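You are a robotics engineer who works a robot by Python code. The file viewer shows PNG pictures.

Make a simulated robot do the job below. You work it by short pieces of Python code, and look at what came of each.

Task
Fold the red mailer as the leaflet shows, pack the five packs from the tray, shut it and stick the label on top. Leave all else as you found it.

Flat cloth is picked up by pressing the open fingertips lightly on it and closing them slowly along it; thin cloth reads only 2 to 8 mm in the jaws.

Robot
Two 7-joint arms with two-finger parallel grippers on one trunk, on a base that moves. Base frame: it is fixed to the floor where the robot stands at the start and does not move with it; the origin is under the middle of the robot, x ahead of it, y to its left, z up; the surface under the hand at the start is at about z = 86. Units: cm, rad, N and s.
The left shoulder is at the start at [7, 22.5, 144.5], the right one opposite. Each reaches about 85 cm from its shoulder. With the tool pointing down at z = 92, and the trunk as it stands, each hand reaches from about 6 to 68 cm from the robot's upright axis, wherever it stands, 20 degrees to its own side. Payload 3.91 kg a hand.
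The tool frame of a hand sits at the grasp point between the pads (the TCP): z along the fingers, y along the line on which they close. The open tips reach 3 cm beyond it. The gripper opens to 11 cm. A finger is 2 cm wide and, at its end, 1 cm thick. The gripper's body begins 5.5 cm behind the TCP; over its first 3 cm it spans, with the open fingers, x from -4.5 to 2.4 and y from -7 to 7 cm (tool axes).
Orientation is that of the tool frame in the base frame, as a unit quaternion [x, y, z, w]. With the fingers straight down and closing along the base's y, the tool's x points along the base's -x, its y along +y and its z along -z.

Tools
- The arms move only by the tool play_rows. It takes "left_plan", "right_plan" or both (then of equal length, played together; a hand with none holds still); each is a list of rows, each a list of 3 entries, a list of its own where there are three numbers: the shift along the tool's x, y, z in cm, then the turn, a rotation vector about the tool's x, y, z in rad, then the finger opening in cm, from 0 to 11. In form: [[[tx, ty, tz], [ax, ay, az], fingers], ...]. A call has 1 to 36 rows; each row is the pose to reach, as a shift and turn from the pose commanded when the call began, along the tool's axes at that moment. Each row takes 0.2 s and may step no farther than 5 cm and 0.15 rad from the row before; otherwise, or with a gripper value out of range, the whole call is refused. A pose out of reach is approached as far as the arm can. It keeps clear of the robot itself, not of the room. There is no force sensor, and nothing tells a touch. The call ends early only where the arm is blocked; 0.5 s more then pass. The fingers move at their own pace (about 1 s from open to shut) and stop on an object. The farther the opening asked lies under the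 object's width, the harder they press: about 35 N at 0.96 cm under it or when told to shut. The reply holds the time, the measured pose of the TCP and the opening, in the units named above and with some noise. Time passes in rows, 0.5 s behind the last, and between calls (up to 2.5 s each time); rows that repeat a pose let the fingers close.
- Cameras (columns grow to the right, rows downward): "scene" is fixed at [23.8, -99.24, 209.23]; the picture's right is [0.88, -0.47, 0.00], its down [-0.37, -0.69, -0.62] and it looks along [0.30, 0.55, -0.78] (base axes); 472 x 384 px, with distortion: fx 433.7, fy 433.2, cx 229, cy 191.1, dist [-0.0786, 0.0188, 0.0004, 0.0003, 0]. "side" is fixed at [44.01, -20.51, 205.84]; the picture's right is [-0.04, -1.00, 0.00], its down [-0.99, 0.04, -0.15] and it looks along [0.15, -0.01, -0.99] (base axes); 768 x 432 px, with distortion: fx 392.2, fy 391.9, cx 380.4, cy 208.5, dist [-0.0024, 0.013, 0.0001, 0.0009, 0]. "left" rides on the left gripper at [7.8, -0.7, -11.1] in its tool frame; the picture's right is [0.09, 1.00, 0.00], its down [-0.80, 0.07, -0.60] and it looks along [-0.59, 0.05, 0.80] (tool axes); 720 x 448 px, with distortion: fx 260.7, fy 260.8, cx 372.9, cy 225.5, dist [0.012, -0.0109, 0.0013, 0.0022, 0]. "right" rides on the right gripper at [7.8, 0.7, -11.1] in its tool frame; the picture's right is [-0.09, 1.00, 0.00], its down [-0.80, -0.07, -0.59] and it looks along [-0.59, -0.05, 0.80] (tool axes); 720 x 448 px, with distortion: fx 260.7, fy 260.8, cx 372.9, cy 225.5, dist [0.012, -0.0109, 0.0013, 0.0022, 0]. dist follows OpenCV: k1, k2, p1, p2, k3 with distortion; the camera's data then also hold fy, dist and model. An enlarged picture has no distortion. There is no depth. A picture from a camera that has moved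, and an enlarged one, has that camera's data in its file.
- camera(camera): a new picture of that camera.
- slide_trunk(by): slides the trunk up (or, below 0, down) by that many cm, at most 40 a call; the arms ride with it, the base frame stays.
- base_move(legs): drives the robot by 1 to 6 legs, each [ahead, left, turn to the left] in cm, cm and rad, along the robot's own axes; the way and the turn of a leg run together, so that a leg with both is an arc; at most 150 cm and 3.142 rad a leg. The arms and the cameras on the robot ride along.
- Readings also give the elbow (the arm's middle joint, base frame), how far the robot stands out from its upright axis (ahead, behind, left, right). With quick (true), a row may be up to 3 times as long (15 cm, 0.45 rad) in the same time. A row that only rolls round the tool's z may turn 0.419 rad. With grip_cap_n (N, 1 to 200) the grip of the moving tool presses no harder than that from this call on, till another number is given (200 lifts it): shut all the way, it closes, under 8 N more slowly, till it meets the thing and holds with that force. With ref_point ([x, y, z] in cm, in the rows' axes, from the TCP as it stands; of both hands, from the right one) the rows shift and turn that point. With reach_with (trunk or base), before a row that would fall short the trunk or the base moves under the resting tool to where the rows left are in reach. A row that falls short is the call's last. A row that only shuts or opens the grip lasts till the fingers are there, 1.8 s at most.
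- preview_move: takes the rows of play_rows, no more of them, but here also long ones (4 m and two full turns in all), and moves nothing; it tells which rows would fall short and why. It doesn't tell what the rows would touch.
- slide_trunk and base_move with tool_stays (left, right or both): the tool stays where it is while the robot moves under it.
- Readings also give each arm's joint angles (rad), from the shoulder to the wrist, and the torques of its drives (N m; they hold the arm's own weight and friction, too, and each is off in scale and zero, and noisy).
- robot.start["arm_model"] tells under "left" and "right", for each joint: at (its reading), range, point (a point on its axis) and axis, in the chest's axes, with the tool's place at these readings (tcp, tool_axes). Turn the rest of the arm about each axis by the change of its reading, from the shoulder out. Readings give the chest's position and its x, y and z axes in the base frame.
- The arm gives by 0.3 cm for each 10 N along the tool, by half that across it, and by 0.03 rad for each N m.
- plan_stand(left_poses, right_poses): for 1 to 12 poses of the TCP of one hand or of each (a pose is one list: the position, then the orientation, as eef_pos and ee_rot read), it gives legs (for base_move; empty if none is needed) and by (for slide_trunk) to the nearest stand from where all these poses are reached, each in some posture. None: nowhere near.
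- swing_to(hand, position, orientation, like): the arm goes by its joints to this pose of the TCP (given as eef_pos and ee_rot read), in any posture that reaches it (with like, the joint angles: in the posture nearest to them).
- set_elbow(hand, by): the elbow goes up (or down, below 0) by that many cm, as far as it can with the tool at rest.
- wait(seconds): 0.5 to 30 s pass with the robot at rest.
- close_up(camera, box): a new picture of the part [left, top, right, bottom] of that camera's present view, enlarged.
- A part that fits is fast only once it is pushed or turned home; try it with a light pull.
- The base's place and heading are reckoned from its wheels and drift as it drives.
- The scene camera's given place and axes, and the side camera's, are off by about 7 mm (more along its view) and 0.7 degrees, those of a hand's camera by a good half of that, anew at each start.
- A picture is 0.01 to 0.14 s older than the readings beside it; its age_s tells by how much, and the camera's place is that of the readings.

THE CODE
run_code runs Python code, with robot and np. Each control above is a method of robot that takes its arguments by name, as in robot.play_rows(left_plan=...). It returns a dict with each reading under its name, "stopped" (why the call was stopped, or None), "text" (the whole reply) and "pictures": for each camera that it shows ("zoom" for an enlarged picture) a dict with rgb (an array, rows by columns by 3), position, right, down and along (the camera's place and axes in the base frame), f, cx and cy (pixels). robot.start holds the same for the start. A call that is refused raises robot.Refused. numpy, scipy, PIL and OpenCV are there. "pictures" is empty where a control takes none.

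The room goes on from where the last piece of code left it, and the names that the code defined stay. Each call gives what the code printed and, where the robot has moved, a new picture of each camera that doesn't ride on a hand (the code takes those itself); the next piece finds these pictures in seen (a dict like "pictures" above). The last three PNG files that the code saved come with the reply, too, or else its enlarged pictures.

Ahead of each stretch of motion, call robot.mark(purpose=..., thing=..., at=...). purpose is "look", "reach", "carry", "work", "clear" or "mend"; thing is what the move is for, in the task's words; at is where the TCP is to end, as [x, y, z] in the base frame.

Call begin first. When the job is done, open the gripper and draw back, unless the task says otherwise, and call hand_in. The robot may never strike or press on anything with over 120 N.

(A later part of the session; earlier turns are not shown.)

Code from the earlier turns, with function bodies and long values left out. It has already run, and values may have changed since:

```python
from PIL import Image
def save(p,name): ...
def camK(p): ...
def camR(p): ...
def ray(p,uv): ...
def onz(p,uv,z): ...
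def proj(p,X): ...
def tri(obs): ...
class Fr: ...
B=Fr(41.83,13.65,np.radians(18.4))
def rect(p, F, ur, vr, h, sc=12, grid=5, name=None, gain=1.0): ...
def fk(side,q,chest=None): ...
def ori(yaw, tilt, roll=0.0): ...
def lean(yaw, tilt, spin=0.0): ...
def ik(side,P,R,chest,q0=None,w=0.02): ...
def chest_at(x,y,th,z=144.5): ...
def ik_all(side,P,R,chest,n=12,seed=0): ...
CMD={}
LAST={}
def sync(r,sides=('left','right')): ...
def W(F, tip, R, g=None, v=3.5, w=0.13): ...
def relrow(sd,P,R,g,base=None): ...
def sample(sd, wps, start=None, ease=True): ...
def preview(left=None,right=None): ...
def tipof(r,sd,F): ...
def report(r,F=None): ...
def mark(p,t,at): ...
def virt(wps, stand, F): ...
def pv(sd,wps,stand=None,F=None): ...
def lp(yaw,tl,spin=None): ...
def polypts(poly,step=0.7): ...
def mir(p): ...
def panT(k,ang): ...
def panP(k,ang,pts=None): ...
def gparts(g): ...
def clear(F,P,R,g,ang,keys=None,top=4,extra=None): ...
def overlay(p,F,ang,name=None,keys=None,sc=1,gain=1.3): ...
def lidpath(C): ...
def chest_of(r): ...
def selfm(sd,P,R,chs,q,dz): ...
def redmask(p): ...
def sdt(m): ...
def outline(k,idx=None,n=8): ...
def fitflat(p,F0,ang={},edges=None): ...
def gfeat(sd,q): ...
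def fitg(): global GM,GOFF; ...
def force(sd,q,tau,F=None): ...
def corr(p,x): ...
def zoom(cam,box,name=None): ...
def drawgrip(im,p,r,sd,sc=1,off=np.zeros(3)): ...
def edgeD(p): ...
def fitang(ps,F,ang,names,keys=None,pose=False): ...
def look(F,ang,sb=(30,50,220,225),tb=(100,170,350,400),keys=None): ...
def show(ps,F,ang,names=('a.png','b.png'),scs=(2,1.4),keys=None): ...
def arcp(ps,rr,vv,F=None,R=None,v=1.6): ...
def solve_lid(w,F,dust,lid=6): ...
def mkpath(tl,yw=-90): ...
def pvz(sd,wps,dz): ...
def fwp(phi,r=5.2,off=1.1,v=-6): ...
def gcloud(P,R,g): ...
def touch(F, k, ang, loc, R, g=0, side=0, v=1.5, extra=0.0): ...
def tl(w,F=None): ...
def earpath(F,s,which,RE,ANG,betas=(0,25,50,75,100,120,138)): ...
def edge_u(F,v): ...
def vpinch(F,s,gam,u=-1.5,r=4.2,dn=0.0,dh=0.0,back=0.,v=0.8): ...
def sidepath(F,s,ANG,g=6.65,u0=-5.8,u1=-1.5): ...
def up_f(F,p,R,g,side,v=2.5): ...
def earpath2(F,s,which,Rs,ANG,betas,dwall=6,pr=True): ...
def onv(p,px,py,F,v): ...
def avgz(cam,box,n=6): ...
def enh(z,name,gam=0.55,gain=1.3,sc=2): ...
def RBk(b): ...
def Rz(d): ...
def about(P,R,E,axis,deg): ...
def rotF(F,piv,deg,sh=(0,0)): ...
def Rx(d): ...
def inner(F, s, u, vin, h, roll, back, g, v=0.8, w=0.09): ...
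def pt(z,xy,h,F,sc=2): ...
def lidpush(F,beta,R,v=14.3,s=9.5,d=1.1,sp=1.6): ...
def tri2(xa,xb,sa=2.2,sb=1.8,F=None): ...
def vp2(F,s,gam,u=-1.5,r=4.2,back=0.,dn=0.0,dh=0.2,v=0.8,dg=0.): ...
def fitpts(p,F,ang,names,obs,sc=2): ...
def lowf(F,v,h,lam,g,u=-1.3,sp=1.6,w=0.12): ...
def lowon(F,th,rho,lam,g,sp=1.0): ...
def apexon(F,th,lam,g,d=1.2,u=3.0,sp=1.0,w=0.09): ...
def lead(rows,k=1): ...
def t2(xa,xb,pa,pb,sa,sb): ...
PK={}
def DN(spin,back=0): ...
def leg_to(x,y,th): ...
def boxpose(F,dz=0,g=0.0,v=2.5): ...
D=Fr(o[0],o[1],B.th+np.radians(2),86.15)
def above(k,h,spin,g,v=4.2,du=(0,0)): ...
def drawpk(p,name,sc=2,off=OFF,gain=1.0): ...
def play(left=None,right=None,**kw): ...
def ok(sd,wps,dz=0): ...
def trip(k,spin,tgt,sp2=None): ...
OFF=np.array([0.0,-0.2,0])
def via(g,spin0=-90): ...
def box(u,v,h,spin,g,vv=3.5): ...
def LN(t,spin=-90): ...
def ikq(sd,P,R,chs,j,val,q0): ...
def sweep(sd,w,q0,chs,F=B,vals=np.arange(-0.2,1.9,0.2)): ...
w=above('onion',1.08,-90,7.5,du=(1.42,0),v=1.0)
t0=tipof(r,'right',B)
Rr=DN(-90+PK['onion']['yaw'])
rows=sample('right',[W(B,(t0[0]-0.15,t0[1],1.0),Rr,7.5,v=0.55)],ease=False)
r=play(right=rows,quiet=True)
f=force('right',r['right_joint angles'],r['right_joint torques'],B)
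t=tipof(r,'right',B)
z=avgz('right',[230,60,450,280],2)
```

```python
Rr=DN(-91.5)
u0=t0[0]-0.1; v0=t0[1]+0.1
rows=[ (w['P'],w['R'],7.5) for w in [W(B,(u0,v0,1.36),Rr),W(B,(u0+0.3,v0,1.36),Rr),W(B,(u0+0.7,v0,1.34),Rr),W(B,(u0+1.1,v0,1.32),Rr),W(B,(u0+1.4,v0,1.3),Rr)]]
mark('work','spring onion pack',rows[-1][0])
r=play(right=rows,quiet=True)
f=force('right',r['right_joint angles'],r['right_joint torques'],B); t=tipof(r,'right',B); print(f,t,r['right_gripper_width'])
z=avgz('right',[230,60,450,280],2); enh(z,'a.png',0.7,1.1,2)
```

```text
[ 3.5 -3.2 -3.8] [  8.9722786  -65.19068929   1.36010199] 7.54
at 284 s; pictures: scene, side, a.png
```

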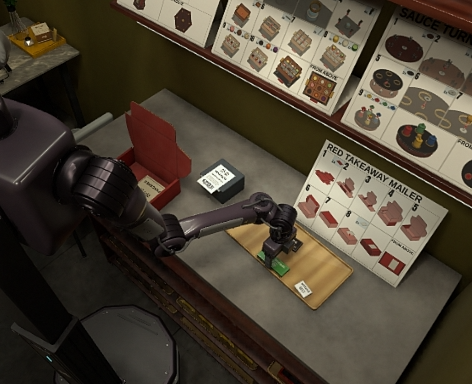

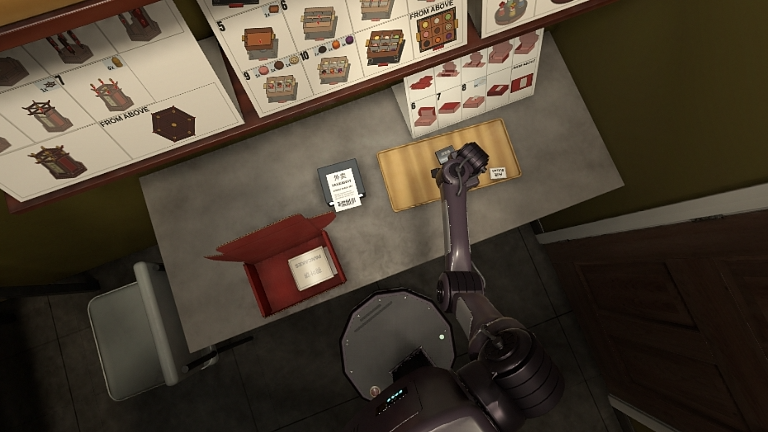

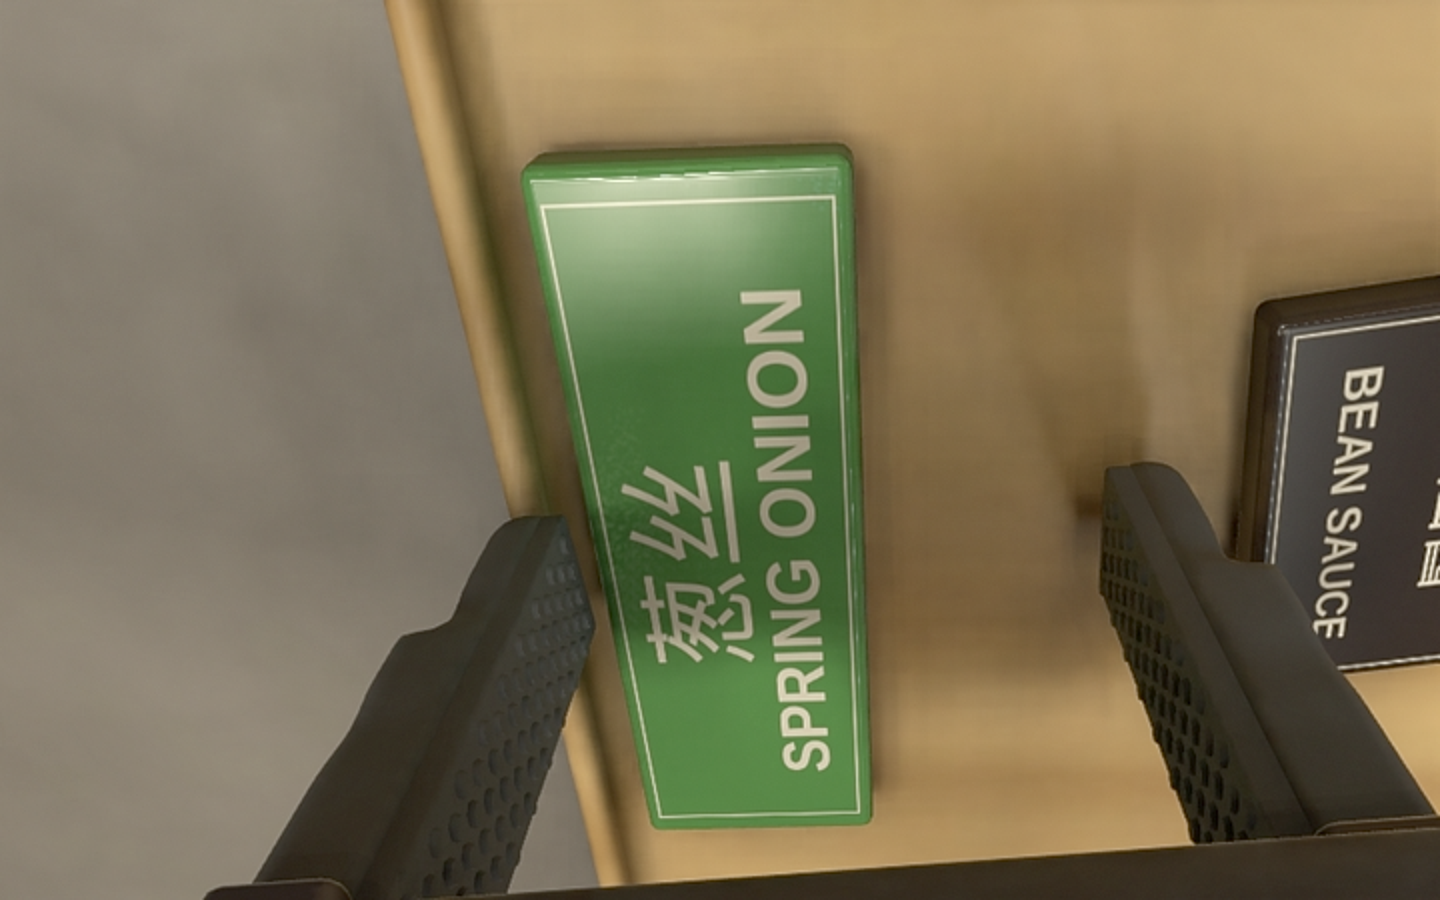

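```python
Rr=DN(-92)
pts=[(u0+0.8,1.22),(u0+0.3,1.2),(u0-0.1,1.2),(u0-0.1,1.5),(u0,1.52),(u0+0.4,1.5),(u0+0.85,1.49),(u0+1.3,1.48)]
rows=[(lambda w:(w['P'],w['R'],7.5))(W(B,(a,v0,b),Rr)) for a,b in pts]
mark('mend','tray and spring onion pack',rows[-1][0])
r=play(right=rows,quiet=True)
f=force('right',r['right_joint angles'],r['right_joint torques'],B); t=tipof(r,'right',B); print(f,t,r['right_gripper_width'])
z=avgz('right',[230,60,450,280],2); enh(z,'a.png',0.7,1.1,2)
```

```text
[ 1.2 -1.3 -0.4] [  8.93721491 -65.21716546   1.40003001] 7.49
at 286 s; pictures: scene, side, a.png
```

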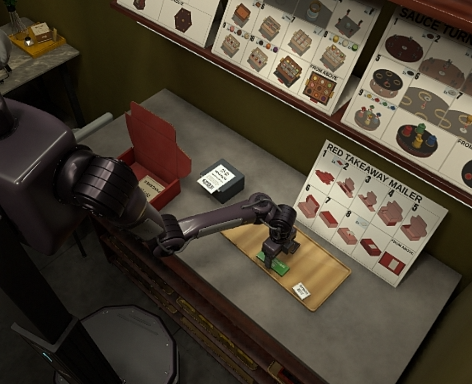

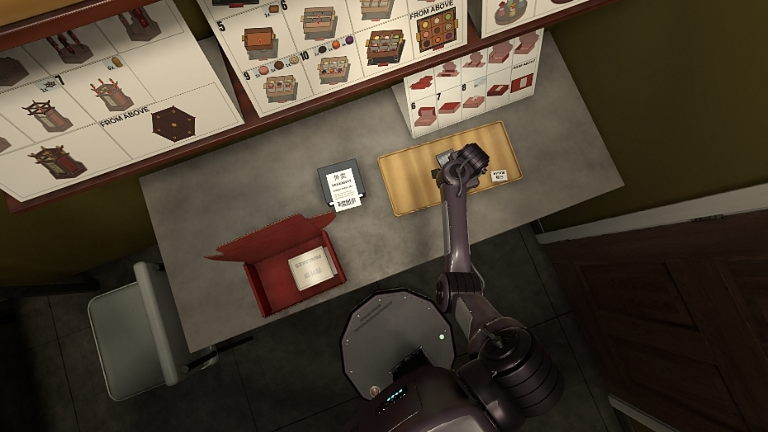

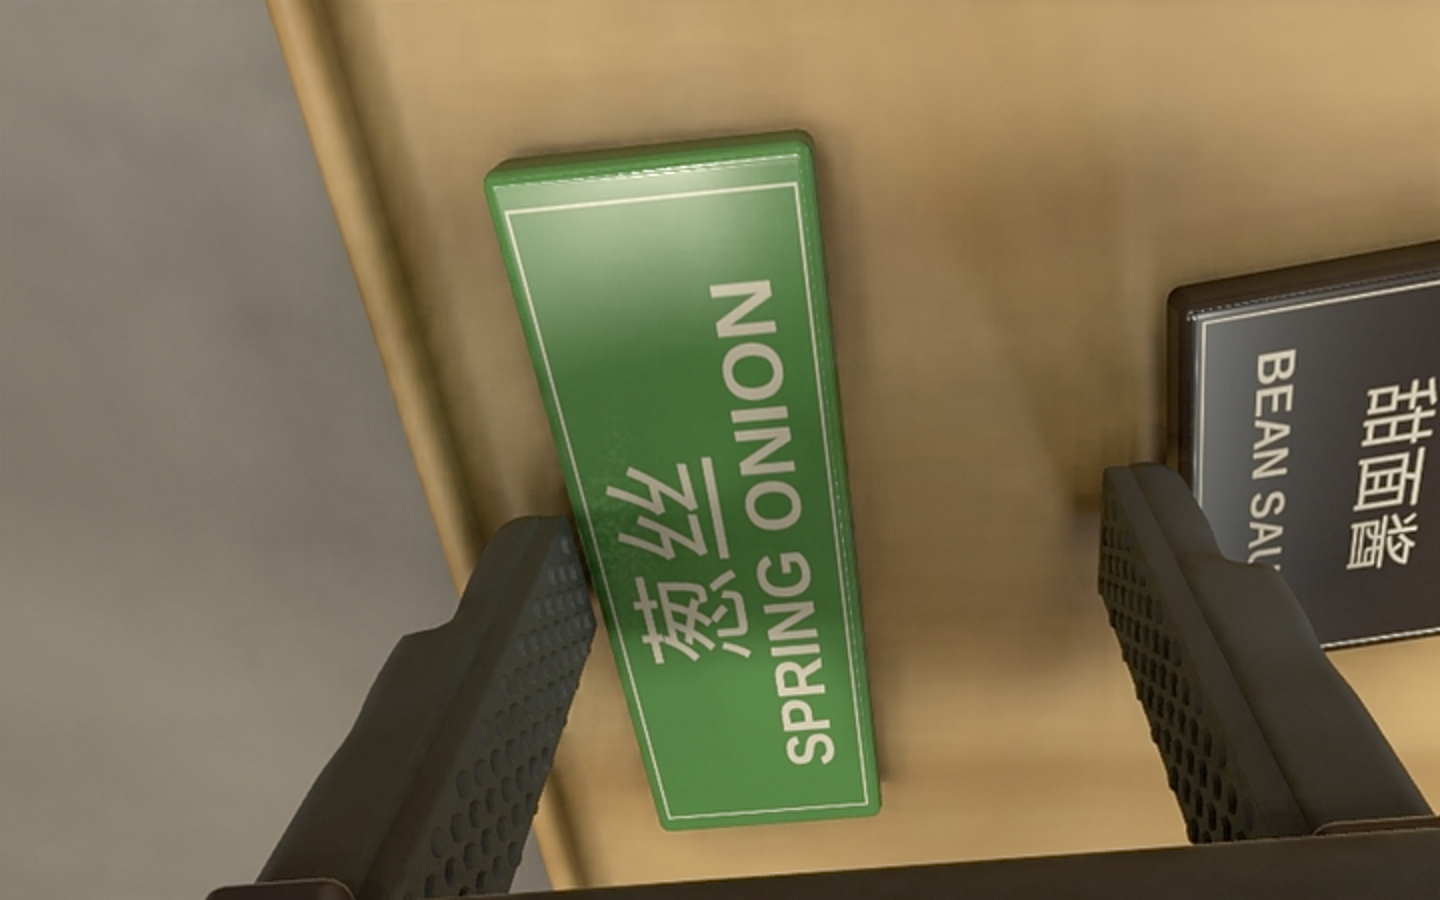

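```python
Rr=DN(-91.5)
uu=u0+1.25
w1=W(B,(uu,v0+0.2,1.48),Rr); w2=W(B,(uu-0.15,v0+0.2,1.1),Rr); w3=W(B,(uu-0.3,v0+0.2,0.7),Rr)
mark('reach','spring onion pack',w3)
r=play(right=[(CMD['right'][0],CMD['right'][1],5.6),(w1['P'],w1['R'],5.6),(w2['P'],w2['R'],5.6),(w3['P'],w3['R'],5.6),(w3['P'],w3['R'],2.7)],grip_cap_n=12,quiet=True)
f=force('right',r['right_joint angles'],r['right_joint torques'],B); t=tipof(r,'right',B); print(f,t,r['right_gripper_width'])
z=avgz('right',[230,60,450,280],2); enh(z,'a.png',0.7,1.1,2)
```

```text
[ 0.4 -0.5 -0.1] [  8.7829829  -65.0297772    0.82010195] 3.93
at 290 s; pictures: scene, side, a.png
```

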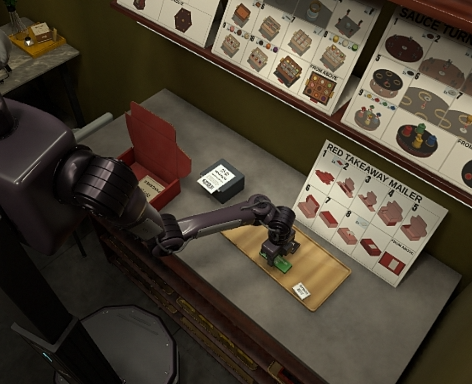

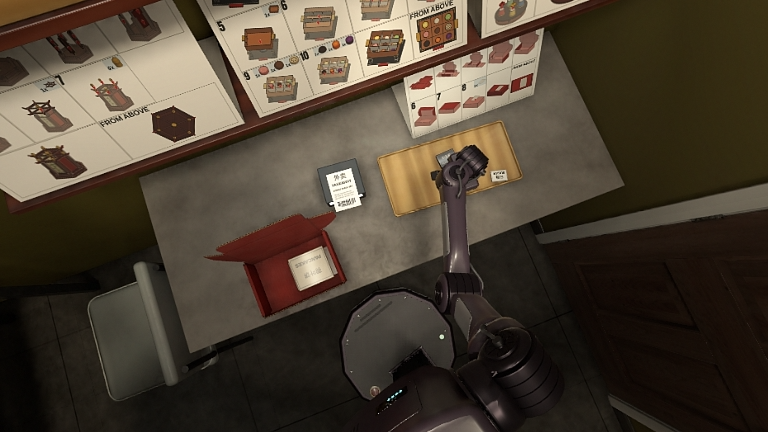

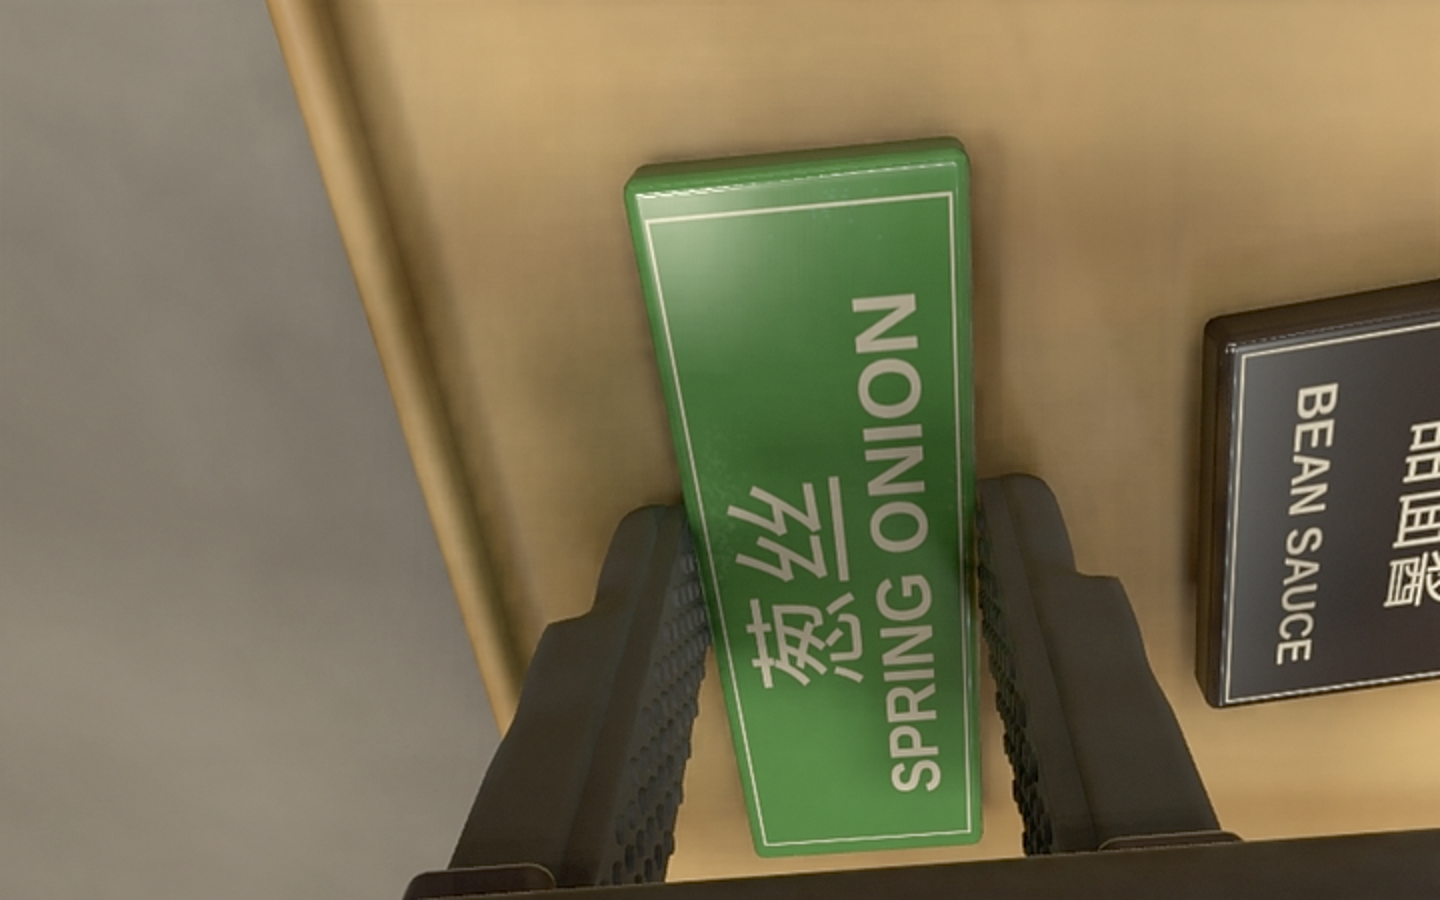

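```python
g=2.7
car=[W(B,(8.5,-64.5,3.8),DN(-91),g,v=2.5),W(B,(4,-54,10),DN(-90),g,v=4.2),W(B,(-1,-37,11.5),DN(-89),g,v=4.4),box(-2.4,-10,11,-90,g,4.4),box(-2.6,-4.4,10,-90,g,3.5),box(-2.6,-4.2,5,-90,g,3.0),box(-2.6,-4.2,2.7,-90,g,1.2)]
if ok('right',car):
    mark('carry','spring onion pack',car[-1])
    r=play(right=car,quiet=True); print(tipof(r,'right',D),force('right',r['right_joint angles'],r['right_joint torques'],D),r['right_gripper_width'])
    p=robot.camera(camera='right')['pictures']['right']; enh(p,'a.png',1,1,2)
    if not r['stopped'] and r['right_gripper_width']>3.5:
        P,R,g=CMD['right']
        mark('clear','spring onion pack',box(-2.6,-4.2,10,-90,5))
        r=play(right=[(P,R,5.2)],quiet=True); print(r['right_gripper_width'])
        p=robot.camera(camera='right')['pictures']['right']; enh(p,'b.png',1,1,2)
z=avgz('side',[370,105,530,225],4); enh(z,'c.png',0.8,1.1,1)
```

```text
[-3.3441399  -4.03255238  2.67003002] [ 2.3 -1.4 -7.2] 3.91
5.18
at 296 s; pictures: scene, side, a.png, b.png, c.png
```

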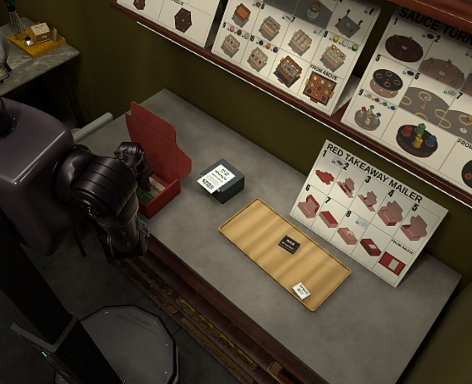

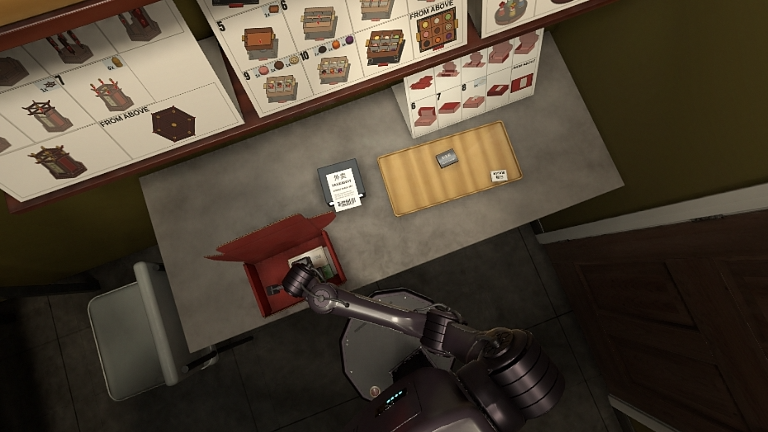

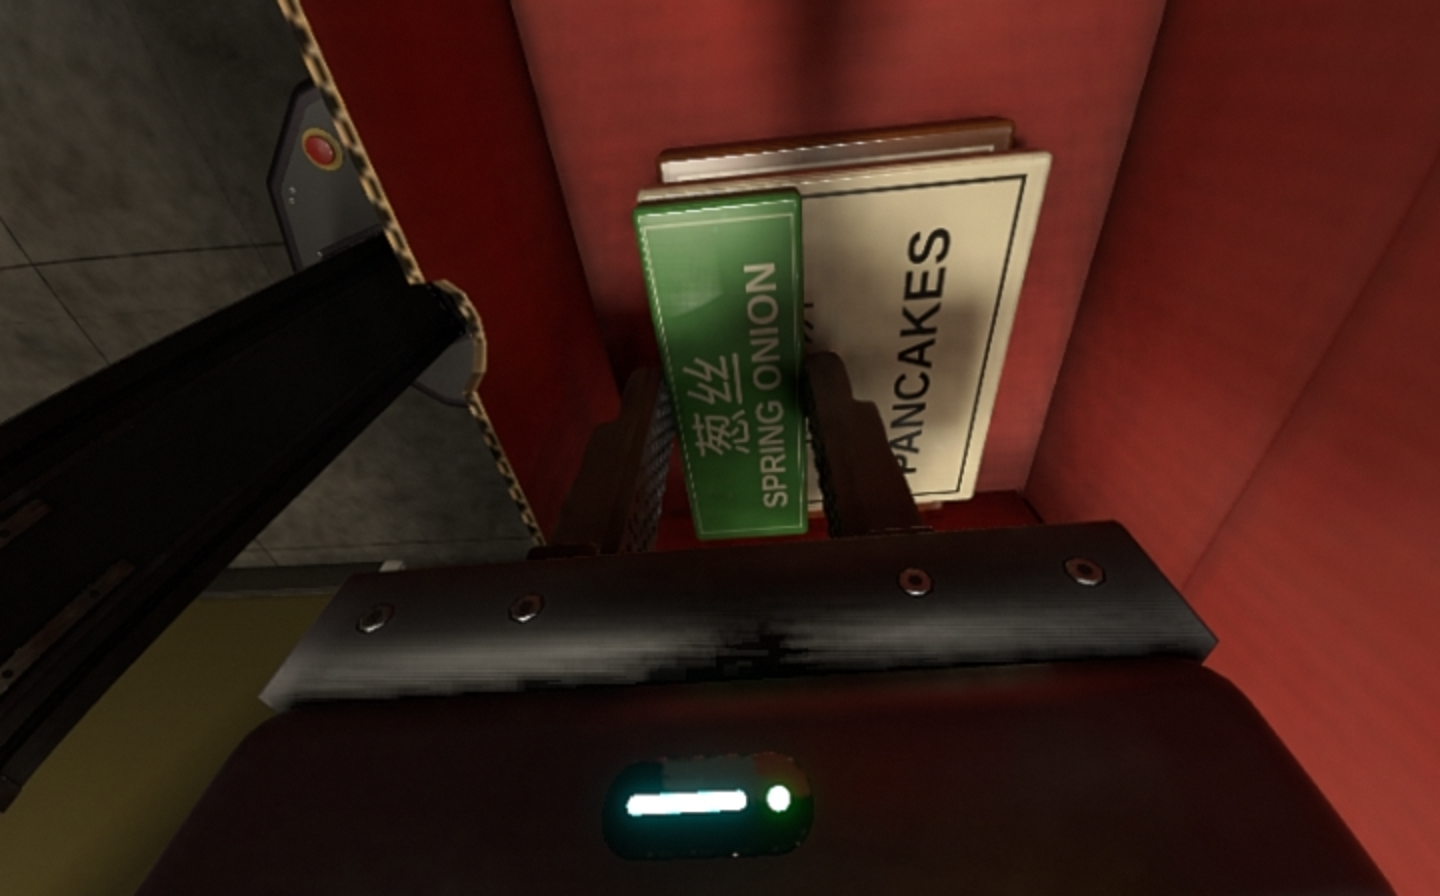

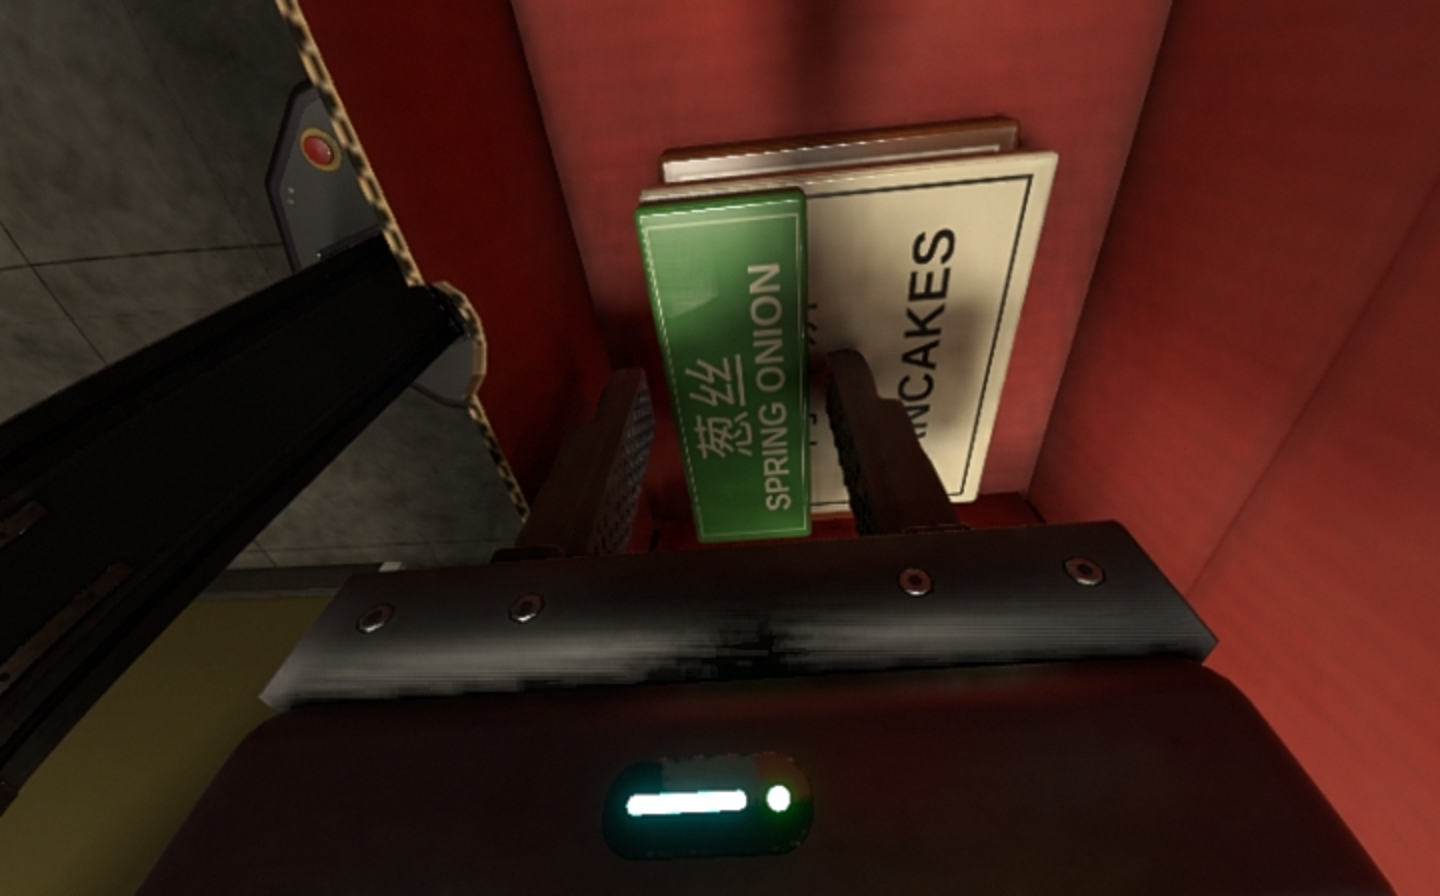

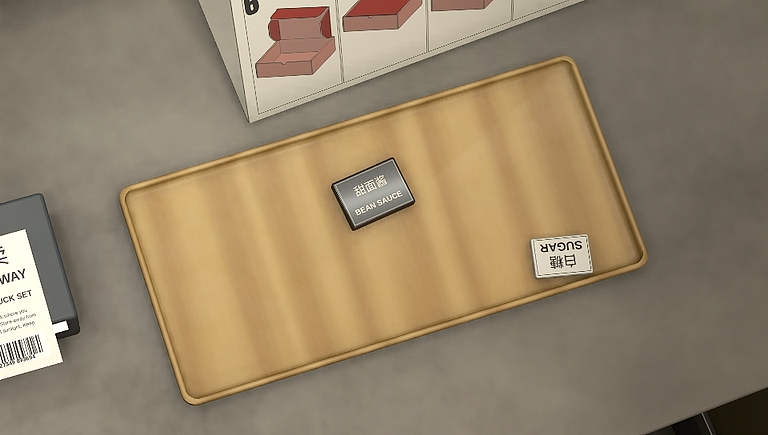

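```python
def meas(z,px,h):
    X=np.array([B.l(onz(z,q,86+h)) for q in px]); c=X.mean(0)
    e=((X[1]-X[0])+(X[2]-X[3]))/2; f=((X[0]-X[3])+(X[1]-X[2]))/2
    return c,np.linalg.norm(e),np.linalg.norm(f),np.degrees(np.arctan2(e[0],-e[1])),np.degrees(np.arctan2(f[1],f[0]))
ms=meas(z,[(331.5,184),(394.5,157),(415,202),(352,229)],1.3); mu=meas(z,[(531,237),(589.5,234),(592.5,273),(535,277)],1.2); mt=meas(z,[(121,190),(573,53),(649,263),(190,408)],1.3)
print(ms,mu,mt,sep='\n')
PK0={k:dict(v) for k,v in PK.items()}
PK['sauce'].update(c=ms[0],yaw=(ms[3]+ms[4])/2); PK['sugar'].update(c=mu[0],yaw=(mu[3]+mu[4])/2); PK['tray'].update(c=mt[0],yaw=mt[3])
for k in ('duck','pancakes','onion'): PK.pop(k)
go=[box(-2.6,-4.2,10,-90,5.2,3.8),W(B,(-2,-24,11.5),DN(-68),7.5,v=4.5),W(B,(0.5,-40,11),DN(-40),7.5,v=4.5),W(B,(9,-54,9),DN(-15),7.5,v=4.5),above('sauce',4,0,7.5)]
car=[above('sauce',4,0,4.5,v=2.5),W(B,(7,-52,10),DN(2),4.5,v=4.2),W(B,(1,-37,11.5),DN(2),4.5,v=4.4),box(1.5,-11,11,0,4.5,4.4),box(2.2,-5.4,10,0,4.5,3.5),box(2.2,-5.2,5,0,4.5,3.0),box(2.2,-5.2,2.7,0,4.5,1.2)]
print(ok('right',go+[above('sauce',0.7,0,7.5)]+car))
```

```text
(array([ 16.00204929, -64.6473286 ,   1.3       ]), np.float64(5.990869458519444), np.float64(4.333161126672148), np.float64(2.9416742769336235), np.float64(1.8622860080015162))
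(array([  5.21537077, -77.71064133,   1.2       ]), np.float64(4.989143298653874), np.float64(3.470230601530401), np.float64(-17.15824550268772), np.float64(-18.390254643396464))
(array([ 12.88825098, -64.42757471,   1.3       ]), np.float64(41.334707456295796), np.float64(19.72758611906488), np.float64(-3.1742256162796165), np.float64(-3.8504781022514067))
True
at 296 s; pictures: scene, side
```

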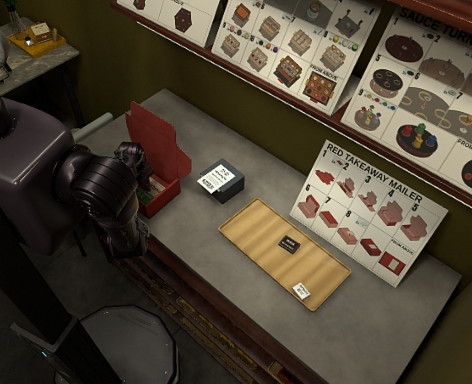

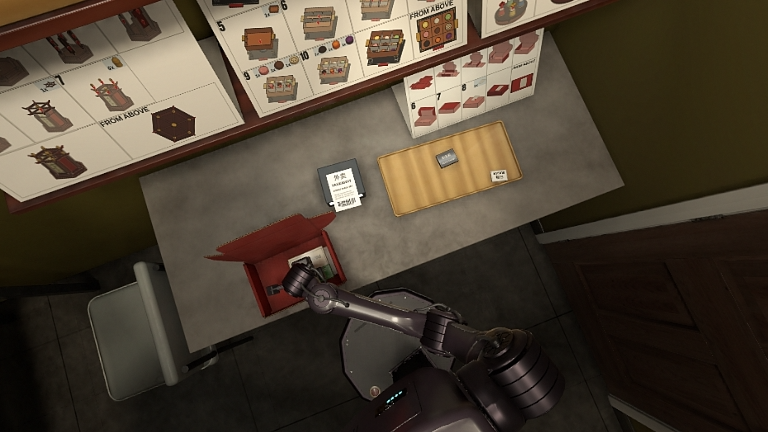

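```python
mark('reach','bean sauce pack',above('sauce',0.7,0,7.5))
r=play(right=go,quiet=True); report(r,B)
p=robot.camera(camera='right')['pictures']['right']
im=drawpk(p,'a.png',2,off=OFF+np.array([0,0.3,0]))
im=drawgrip(im,p,r,'right',2); Image.fromarray(im).save('a.png')
```

```text
left tip [-24.56  20.48  33.77] dev [ 0.08 -0.18  0.01] drot [0. 0. 0.] g 3.23 elbow [-63.  18.  62.] 
    q [1.248, 2.093, -1.513, 1.963, -0.901, 0.862, 1.497] tau [1.6, 4.23, 5.31, -0.48, 0.51, 0.91, -0.05]
right tip [ 16.06 -64.59   3.86] dev [ 0.06  0.28 -0.14] drot [-0.006 -0.001 -0.001] g 7.53 elbow [-18. -55.  32.] 
    q [0.316, 0.312, 0.614, 1.03, -0.48, -1.449, 0.049] tau [15.53, 7.07, 0.73, 7.08, -0.16, -0.15, -0.08]
t 300.6 stopped None chest z 144.16 base [9.42, -26.38, 0.609]
at 301 s; pictures: scene, side, a.png
```

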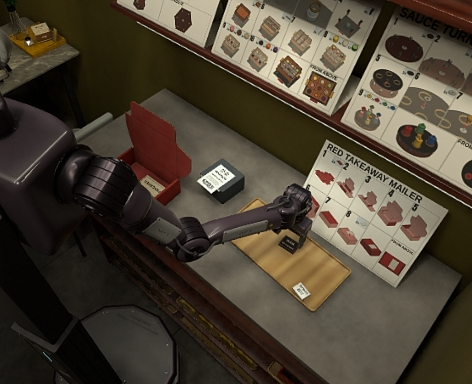

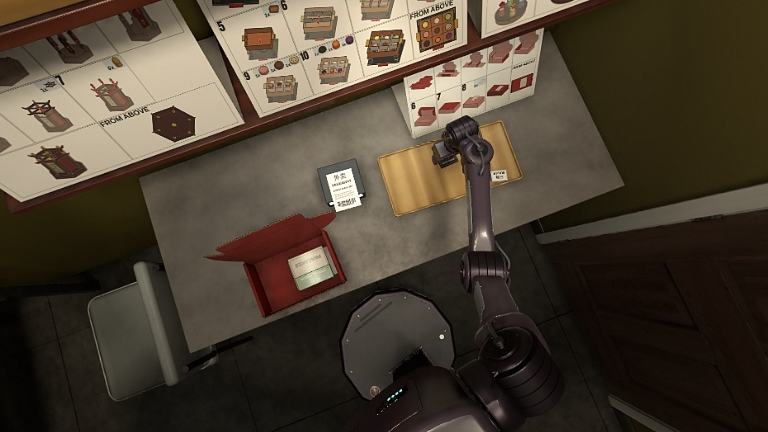

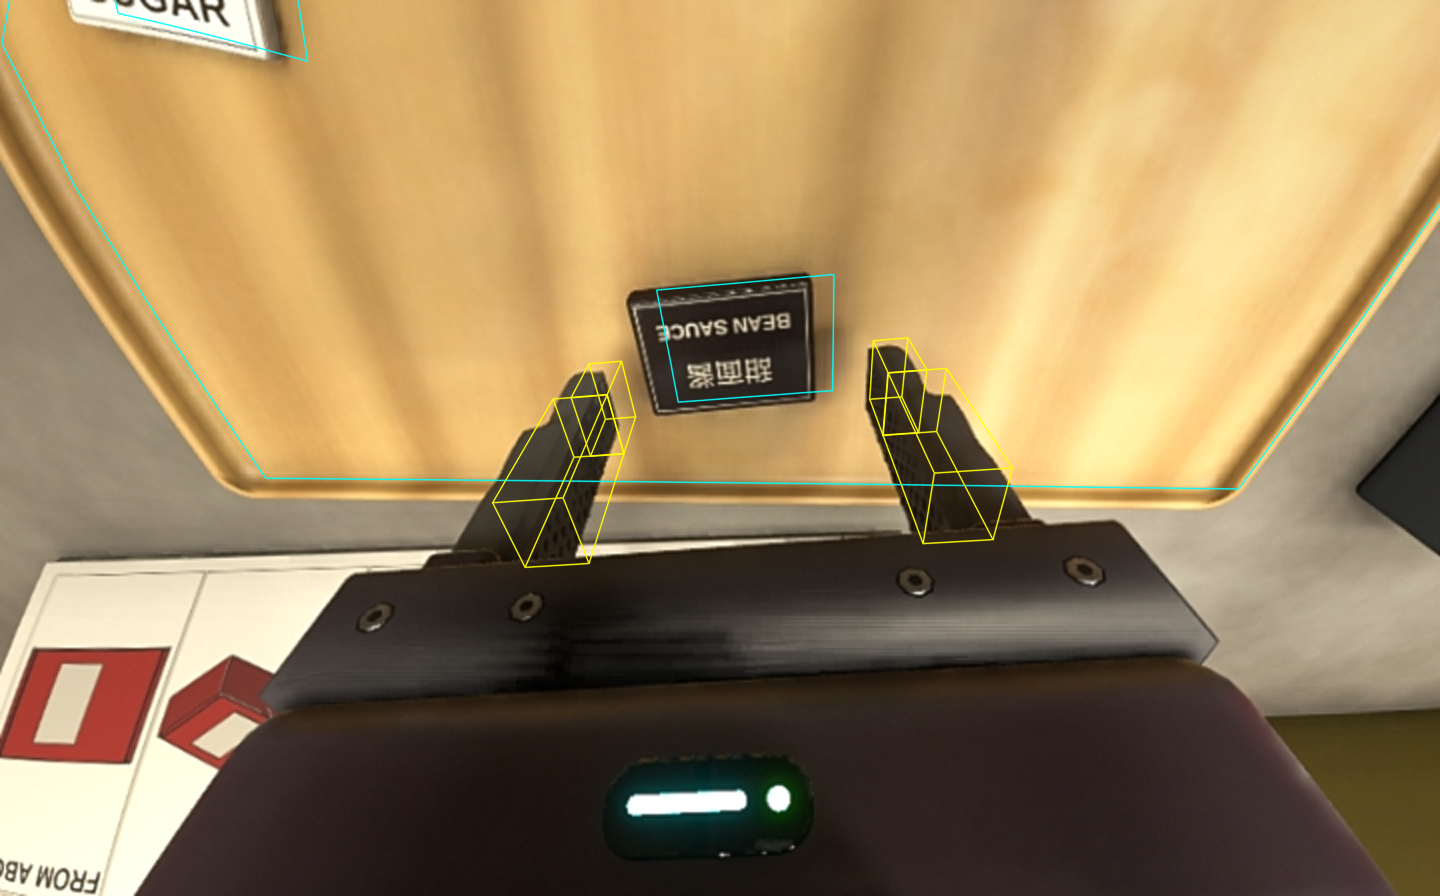

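```python
rows=sample('right',[above('sauce',2.5,0,7.5,v=1.6,du=(0,-0.35)),above('sauce',0.75,0,7.5,v=1.3,du=(0,-0.35))])
P,R,g=rows[-1]
r=play(right=rows+[(P,R,4.6)],grip_cap_n=12,quiet=True)
f=force('right',r['right_joint angles'],r['right_joint torques'],B); t=tipof(r,'right',B); print(f,t,r['right_gripper_width'])
p=robot.camera(camera='right')['pictures']['right']; enh(p,'a.png',1,1,2)
```

```text
[ 1.7  0.3 -0.8] [ 16.13867786 -64.98181151   0.57007792] 5.95
at 303 s; pictures: scene, side, a.png
```

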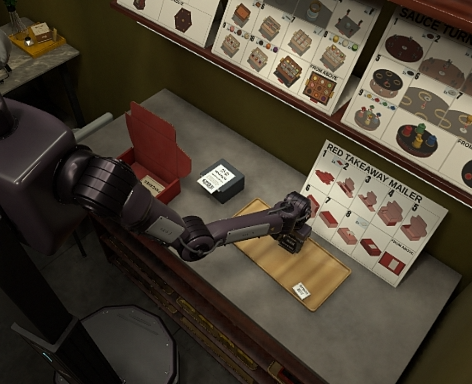

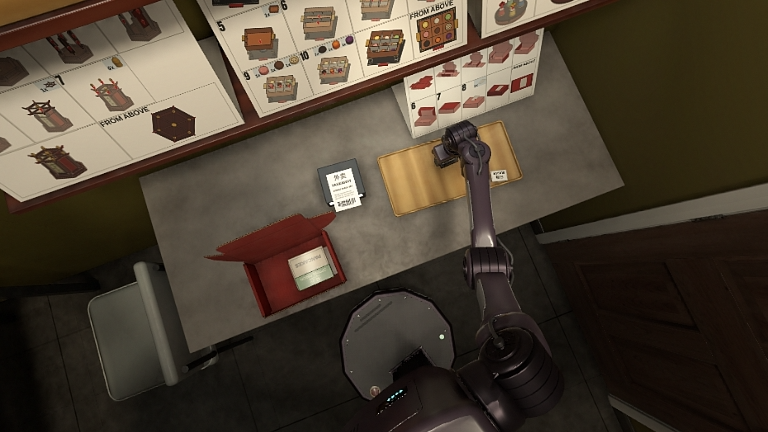

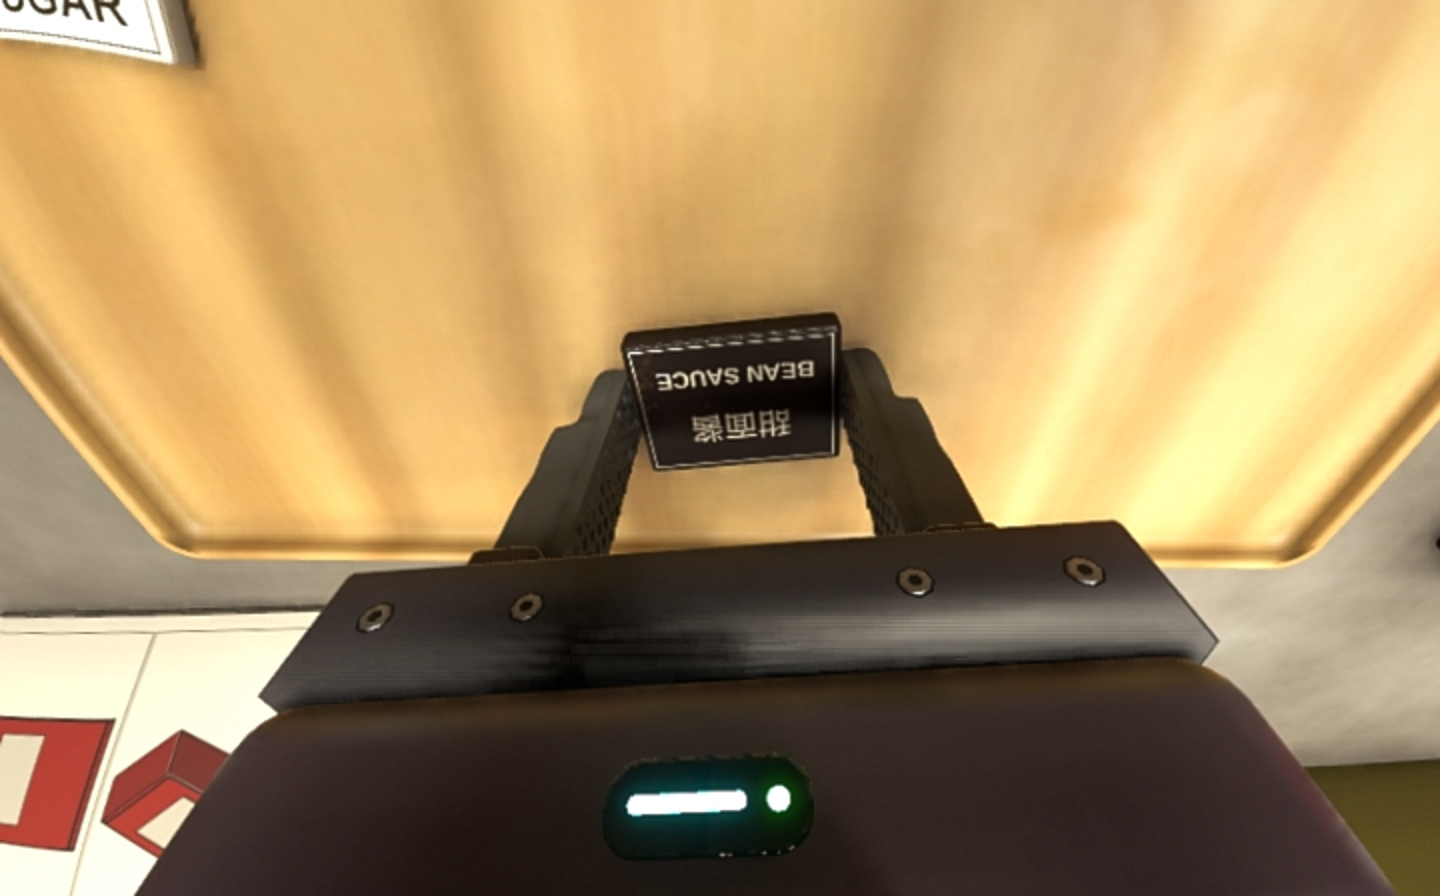

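```python
g=4.6
car=[above('sauce',4,0,g,v=2.5,du=(0,-0.2)),W(B,(7,-52,10),DN(2),g,v=4.2),W(B,(1,-37,11.5),DN(2),g,v=4.4),box(1.5,-11,11,0,g,4.4),box(2.0,-5.5,10,0,g,3.5),box(2.0,-5.2,5,0,g,3.0),box(2.0,-5.2,2.8,0,g,1.2)]
if ok('right',car):
    mark('carry','bean sauce pack',car[-1])
    r=play(right=car,quiet=True); print(tipof(r,'right',D),force('right',r['right_joint angles'],r['right_joint torques'],D),r['right_gripper_width'])
    p=robot.camera(camera='right')['pictures']['right']; enh(p,'a.png',1,1,2)
    if not r['stopped'] and 'short' not in r['text'] and r['right_gripper_width']>5.5:
        P,R,g=CMD['right']
        mark('clear','bean sauce pack',box(2,-5.2,10,0,5))
        r=play(right=[(P,R,7.0)],quiet=True); print(r['right_gripper_width'])
        p=robot.camera(camera='right')['pictures']['right']; enh(p,'b.png',1,1,2)
```

```text
[ 1.5122016  -4.94229787  2.64002398] [-0.1 -0.2  2.7] 5.93
7.02
at 312 s; pictures: scene, side, a.png, b.png
```

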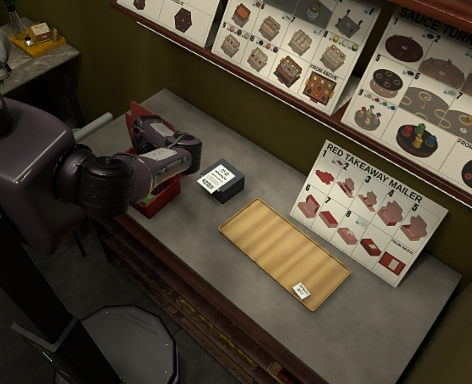

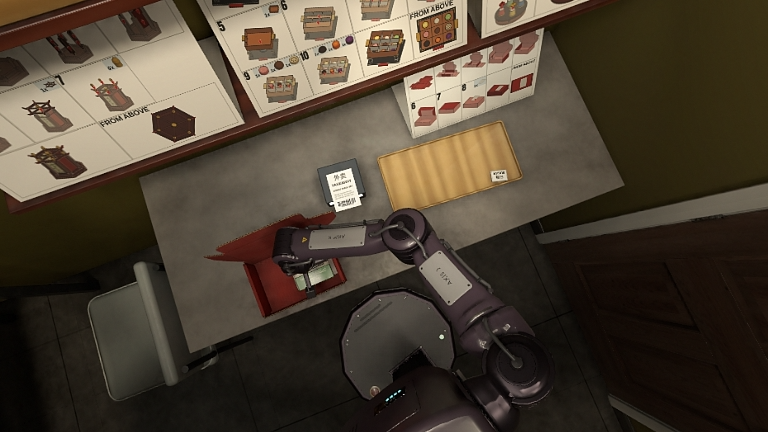

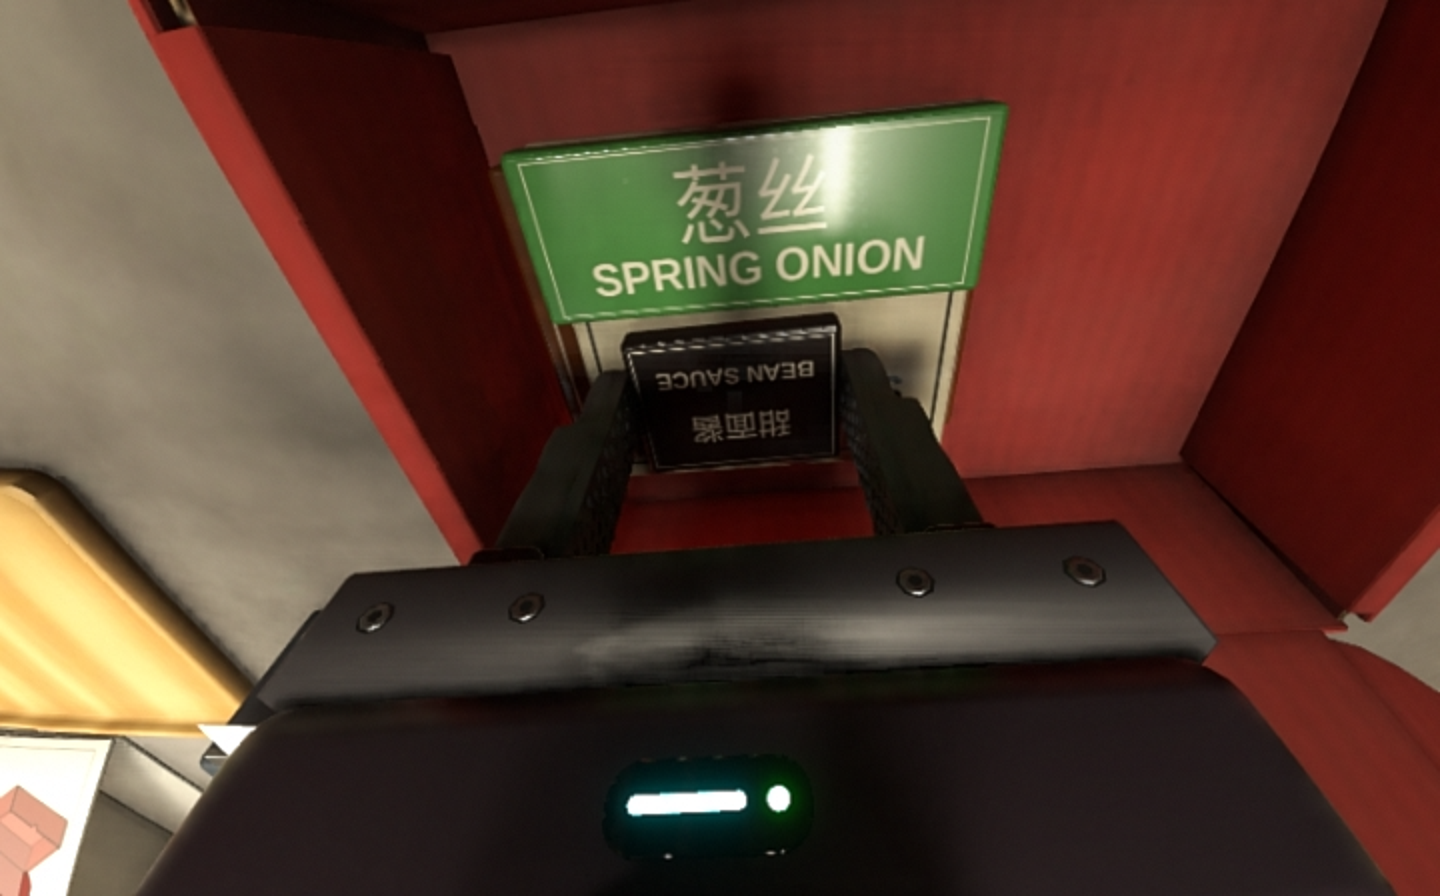

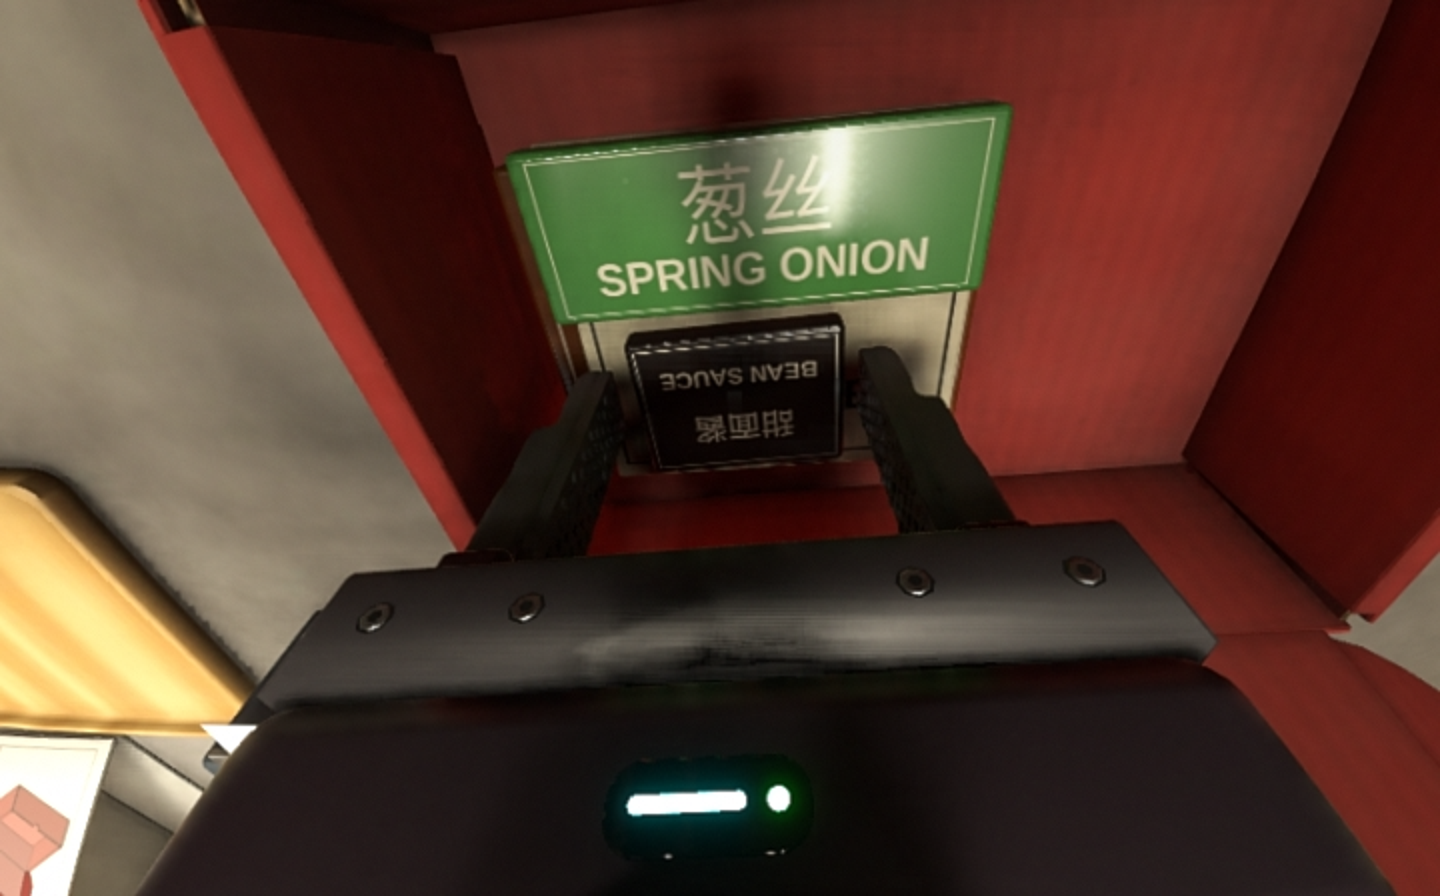

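```python
report(LAST['r'],B)
OFF=np.array([0.0,-0.55,0])
go=[box(2.0,-5.2,10.5,0,7,3.8),W(B,(0.5,-26,11.5),DN(-3),7,v=4.5),W(B,(0.5,-42,11),DN(-8),7,v=4.5),W(B,(3.5,-66,8),DN(-15),6.8,v=4.5),above('sugar',4,0,6.8)]
g=3.6
car=[above('sugar',4,0,g,v=2.5),W(B,(3,-64,10),DN(-12),g,v=4.2),W(B,(0,-37,11.5),DN(-3),g,v=4.4),box(0,-5,11,0,g,4.4),box(0,5.5,10,0,g,3.5),box(0,6.4,4,0,g,3.0),box(0,6.4,0.6,0,g,1.2)]
print(pv('right',go+[above('sugar',0.7,0,6.8)]+car))
```

```text
left tip [-24.64  20.68  33.81] dev [-0.02  0.02  0.04] drot [-0.    -0.002  0.001] g 3.23 elbow [-63.  18.  62.] 
    q [1.25, 2.098, -1.511, 1.97, -0.902, 0.86, 1.501] tau [1.35, 4.07, 5.26, -0.45, 0.55, 0.91, -0.01]
right tip [  1.12 -14.94   2.84] dev [-0.11  0.21 -0.11] drot [-0.004  0.001  0.006] g 7.02 elbow [ -5. -41.  43.] 
    q [1.066, 0.112, -1.681, 1.045, -1.168, -0.349, 2.71] tau [23.18, -1.95, 4.56, 1.98, -0.19, -0.11, -0.12]
t 311.8 stopped None chest z 144.0 base [9.42, -26.38, 0.609]
right: row 12, 13 (row 12: the arm would meet the robot's body; short by 1.7 cm and 0.0 rad; the last pose is in reach with the trunk moved by -10.0 cm
at 312 s; pictures: scene, side
```

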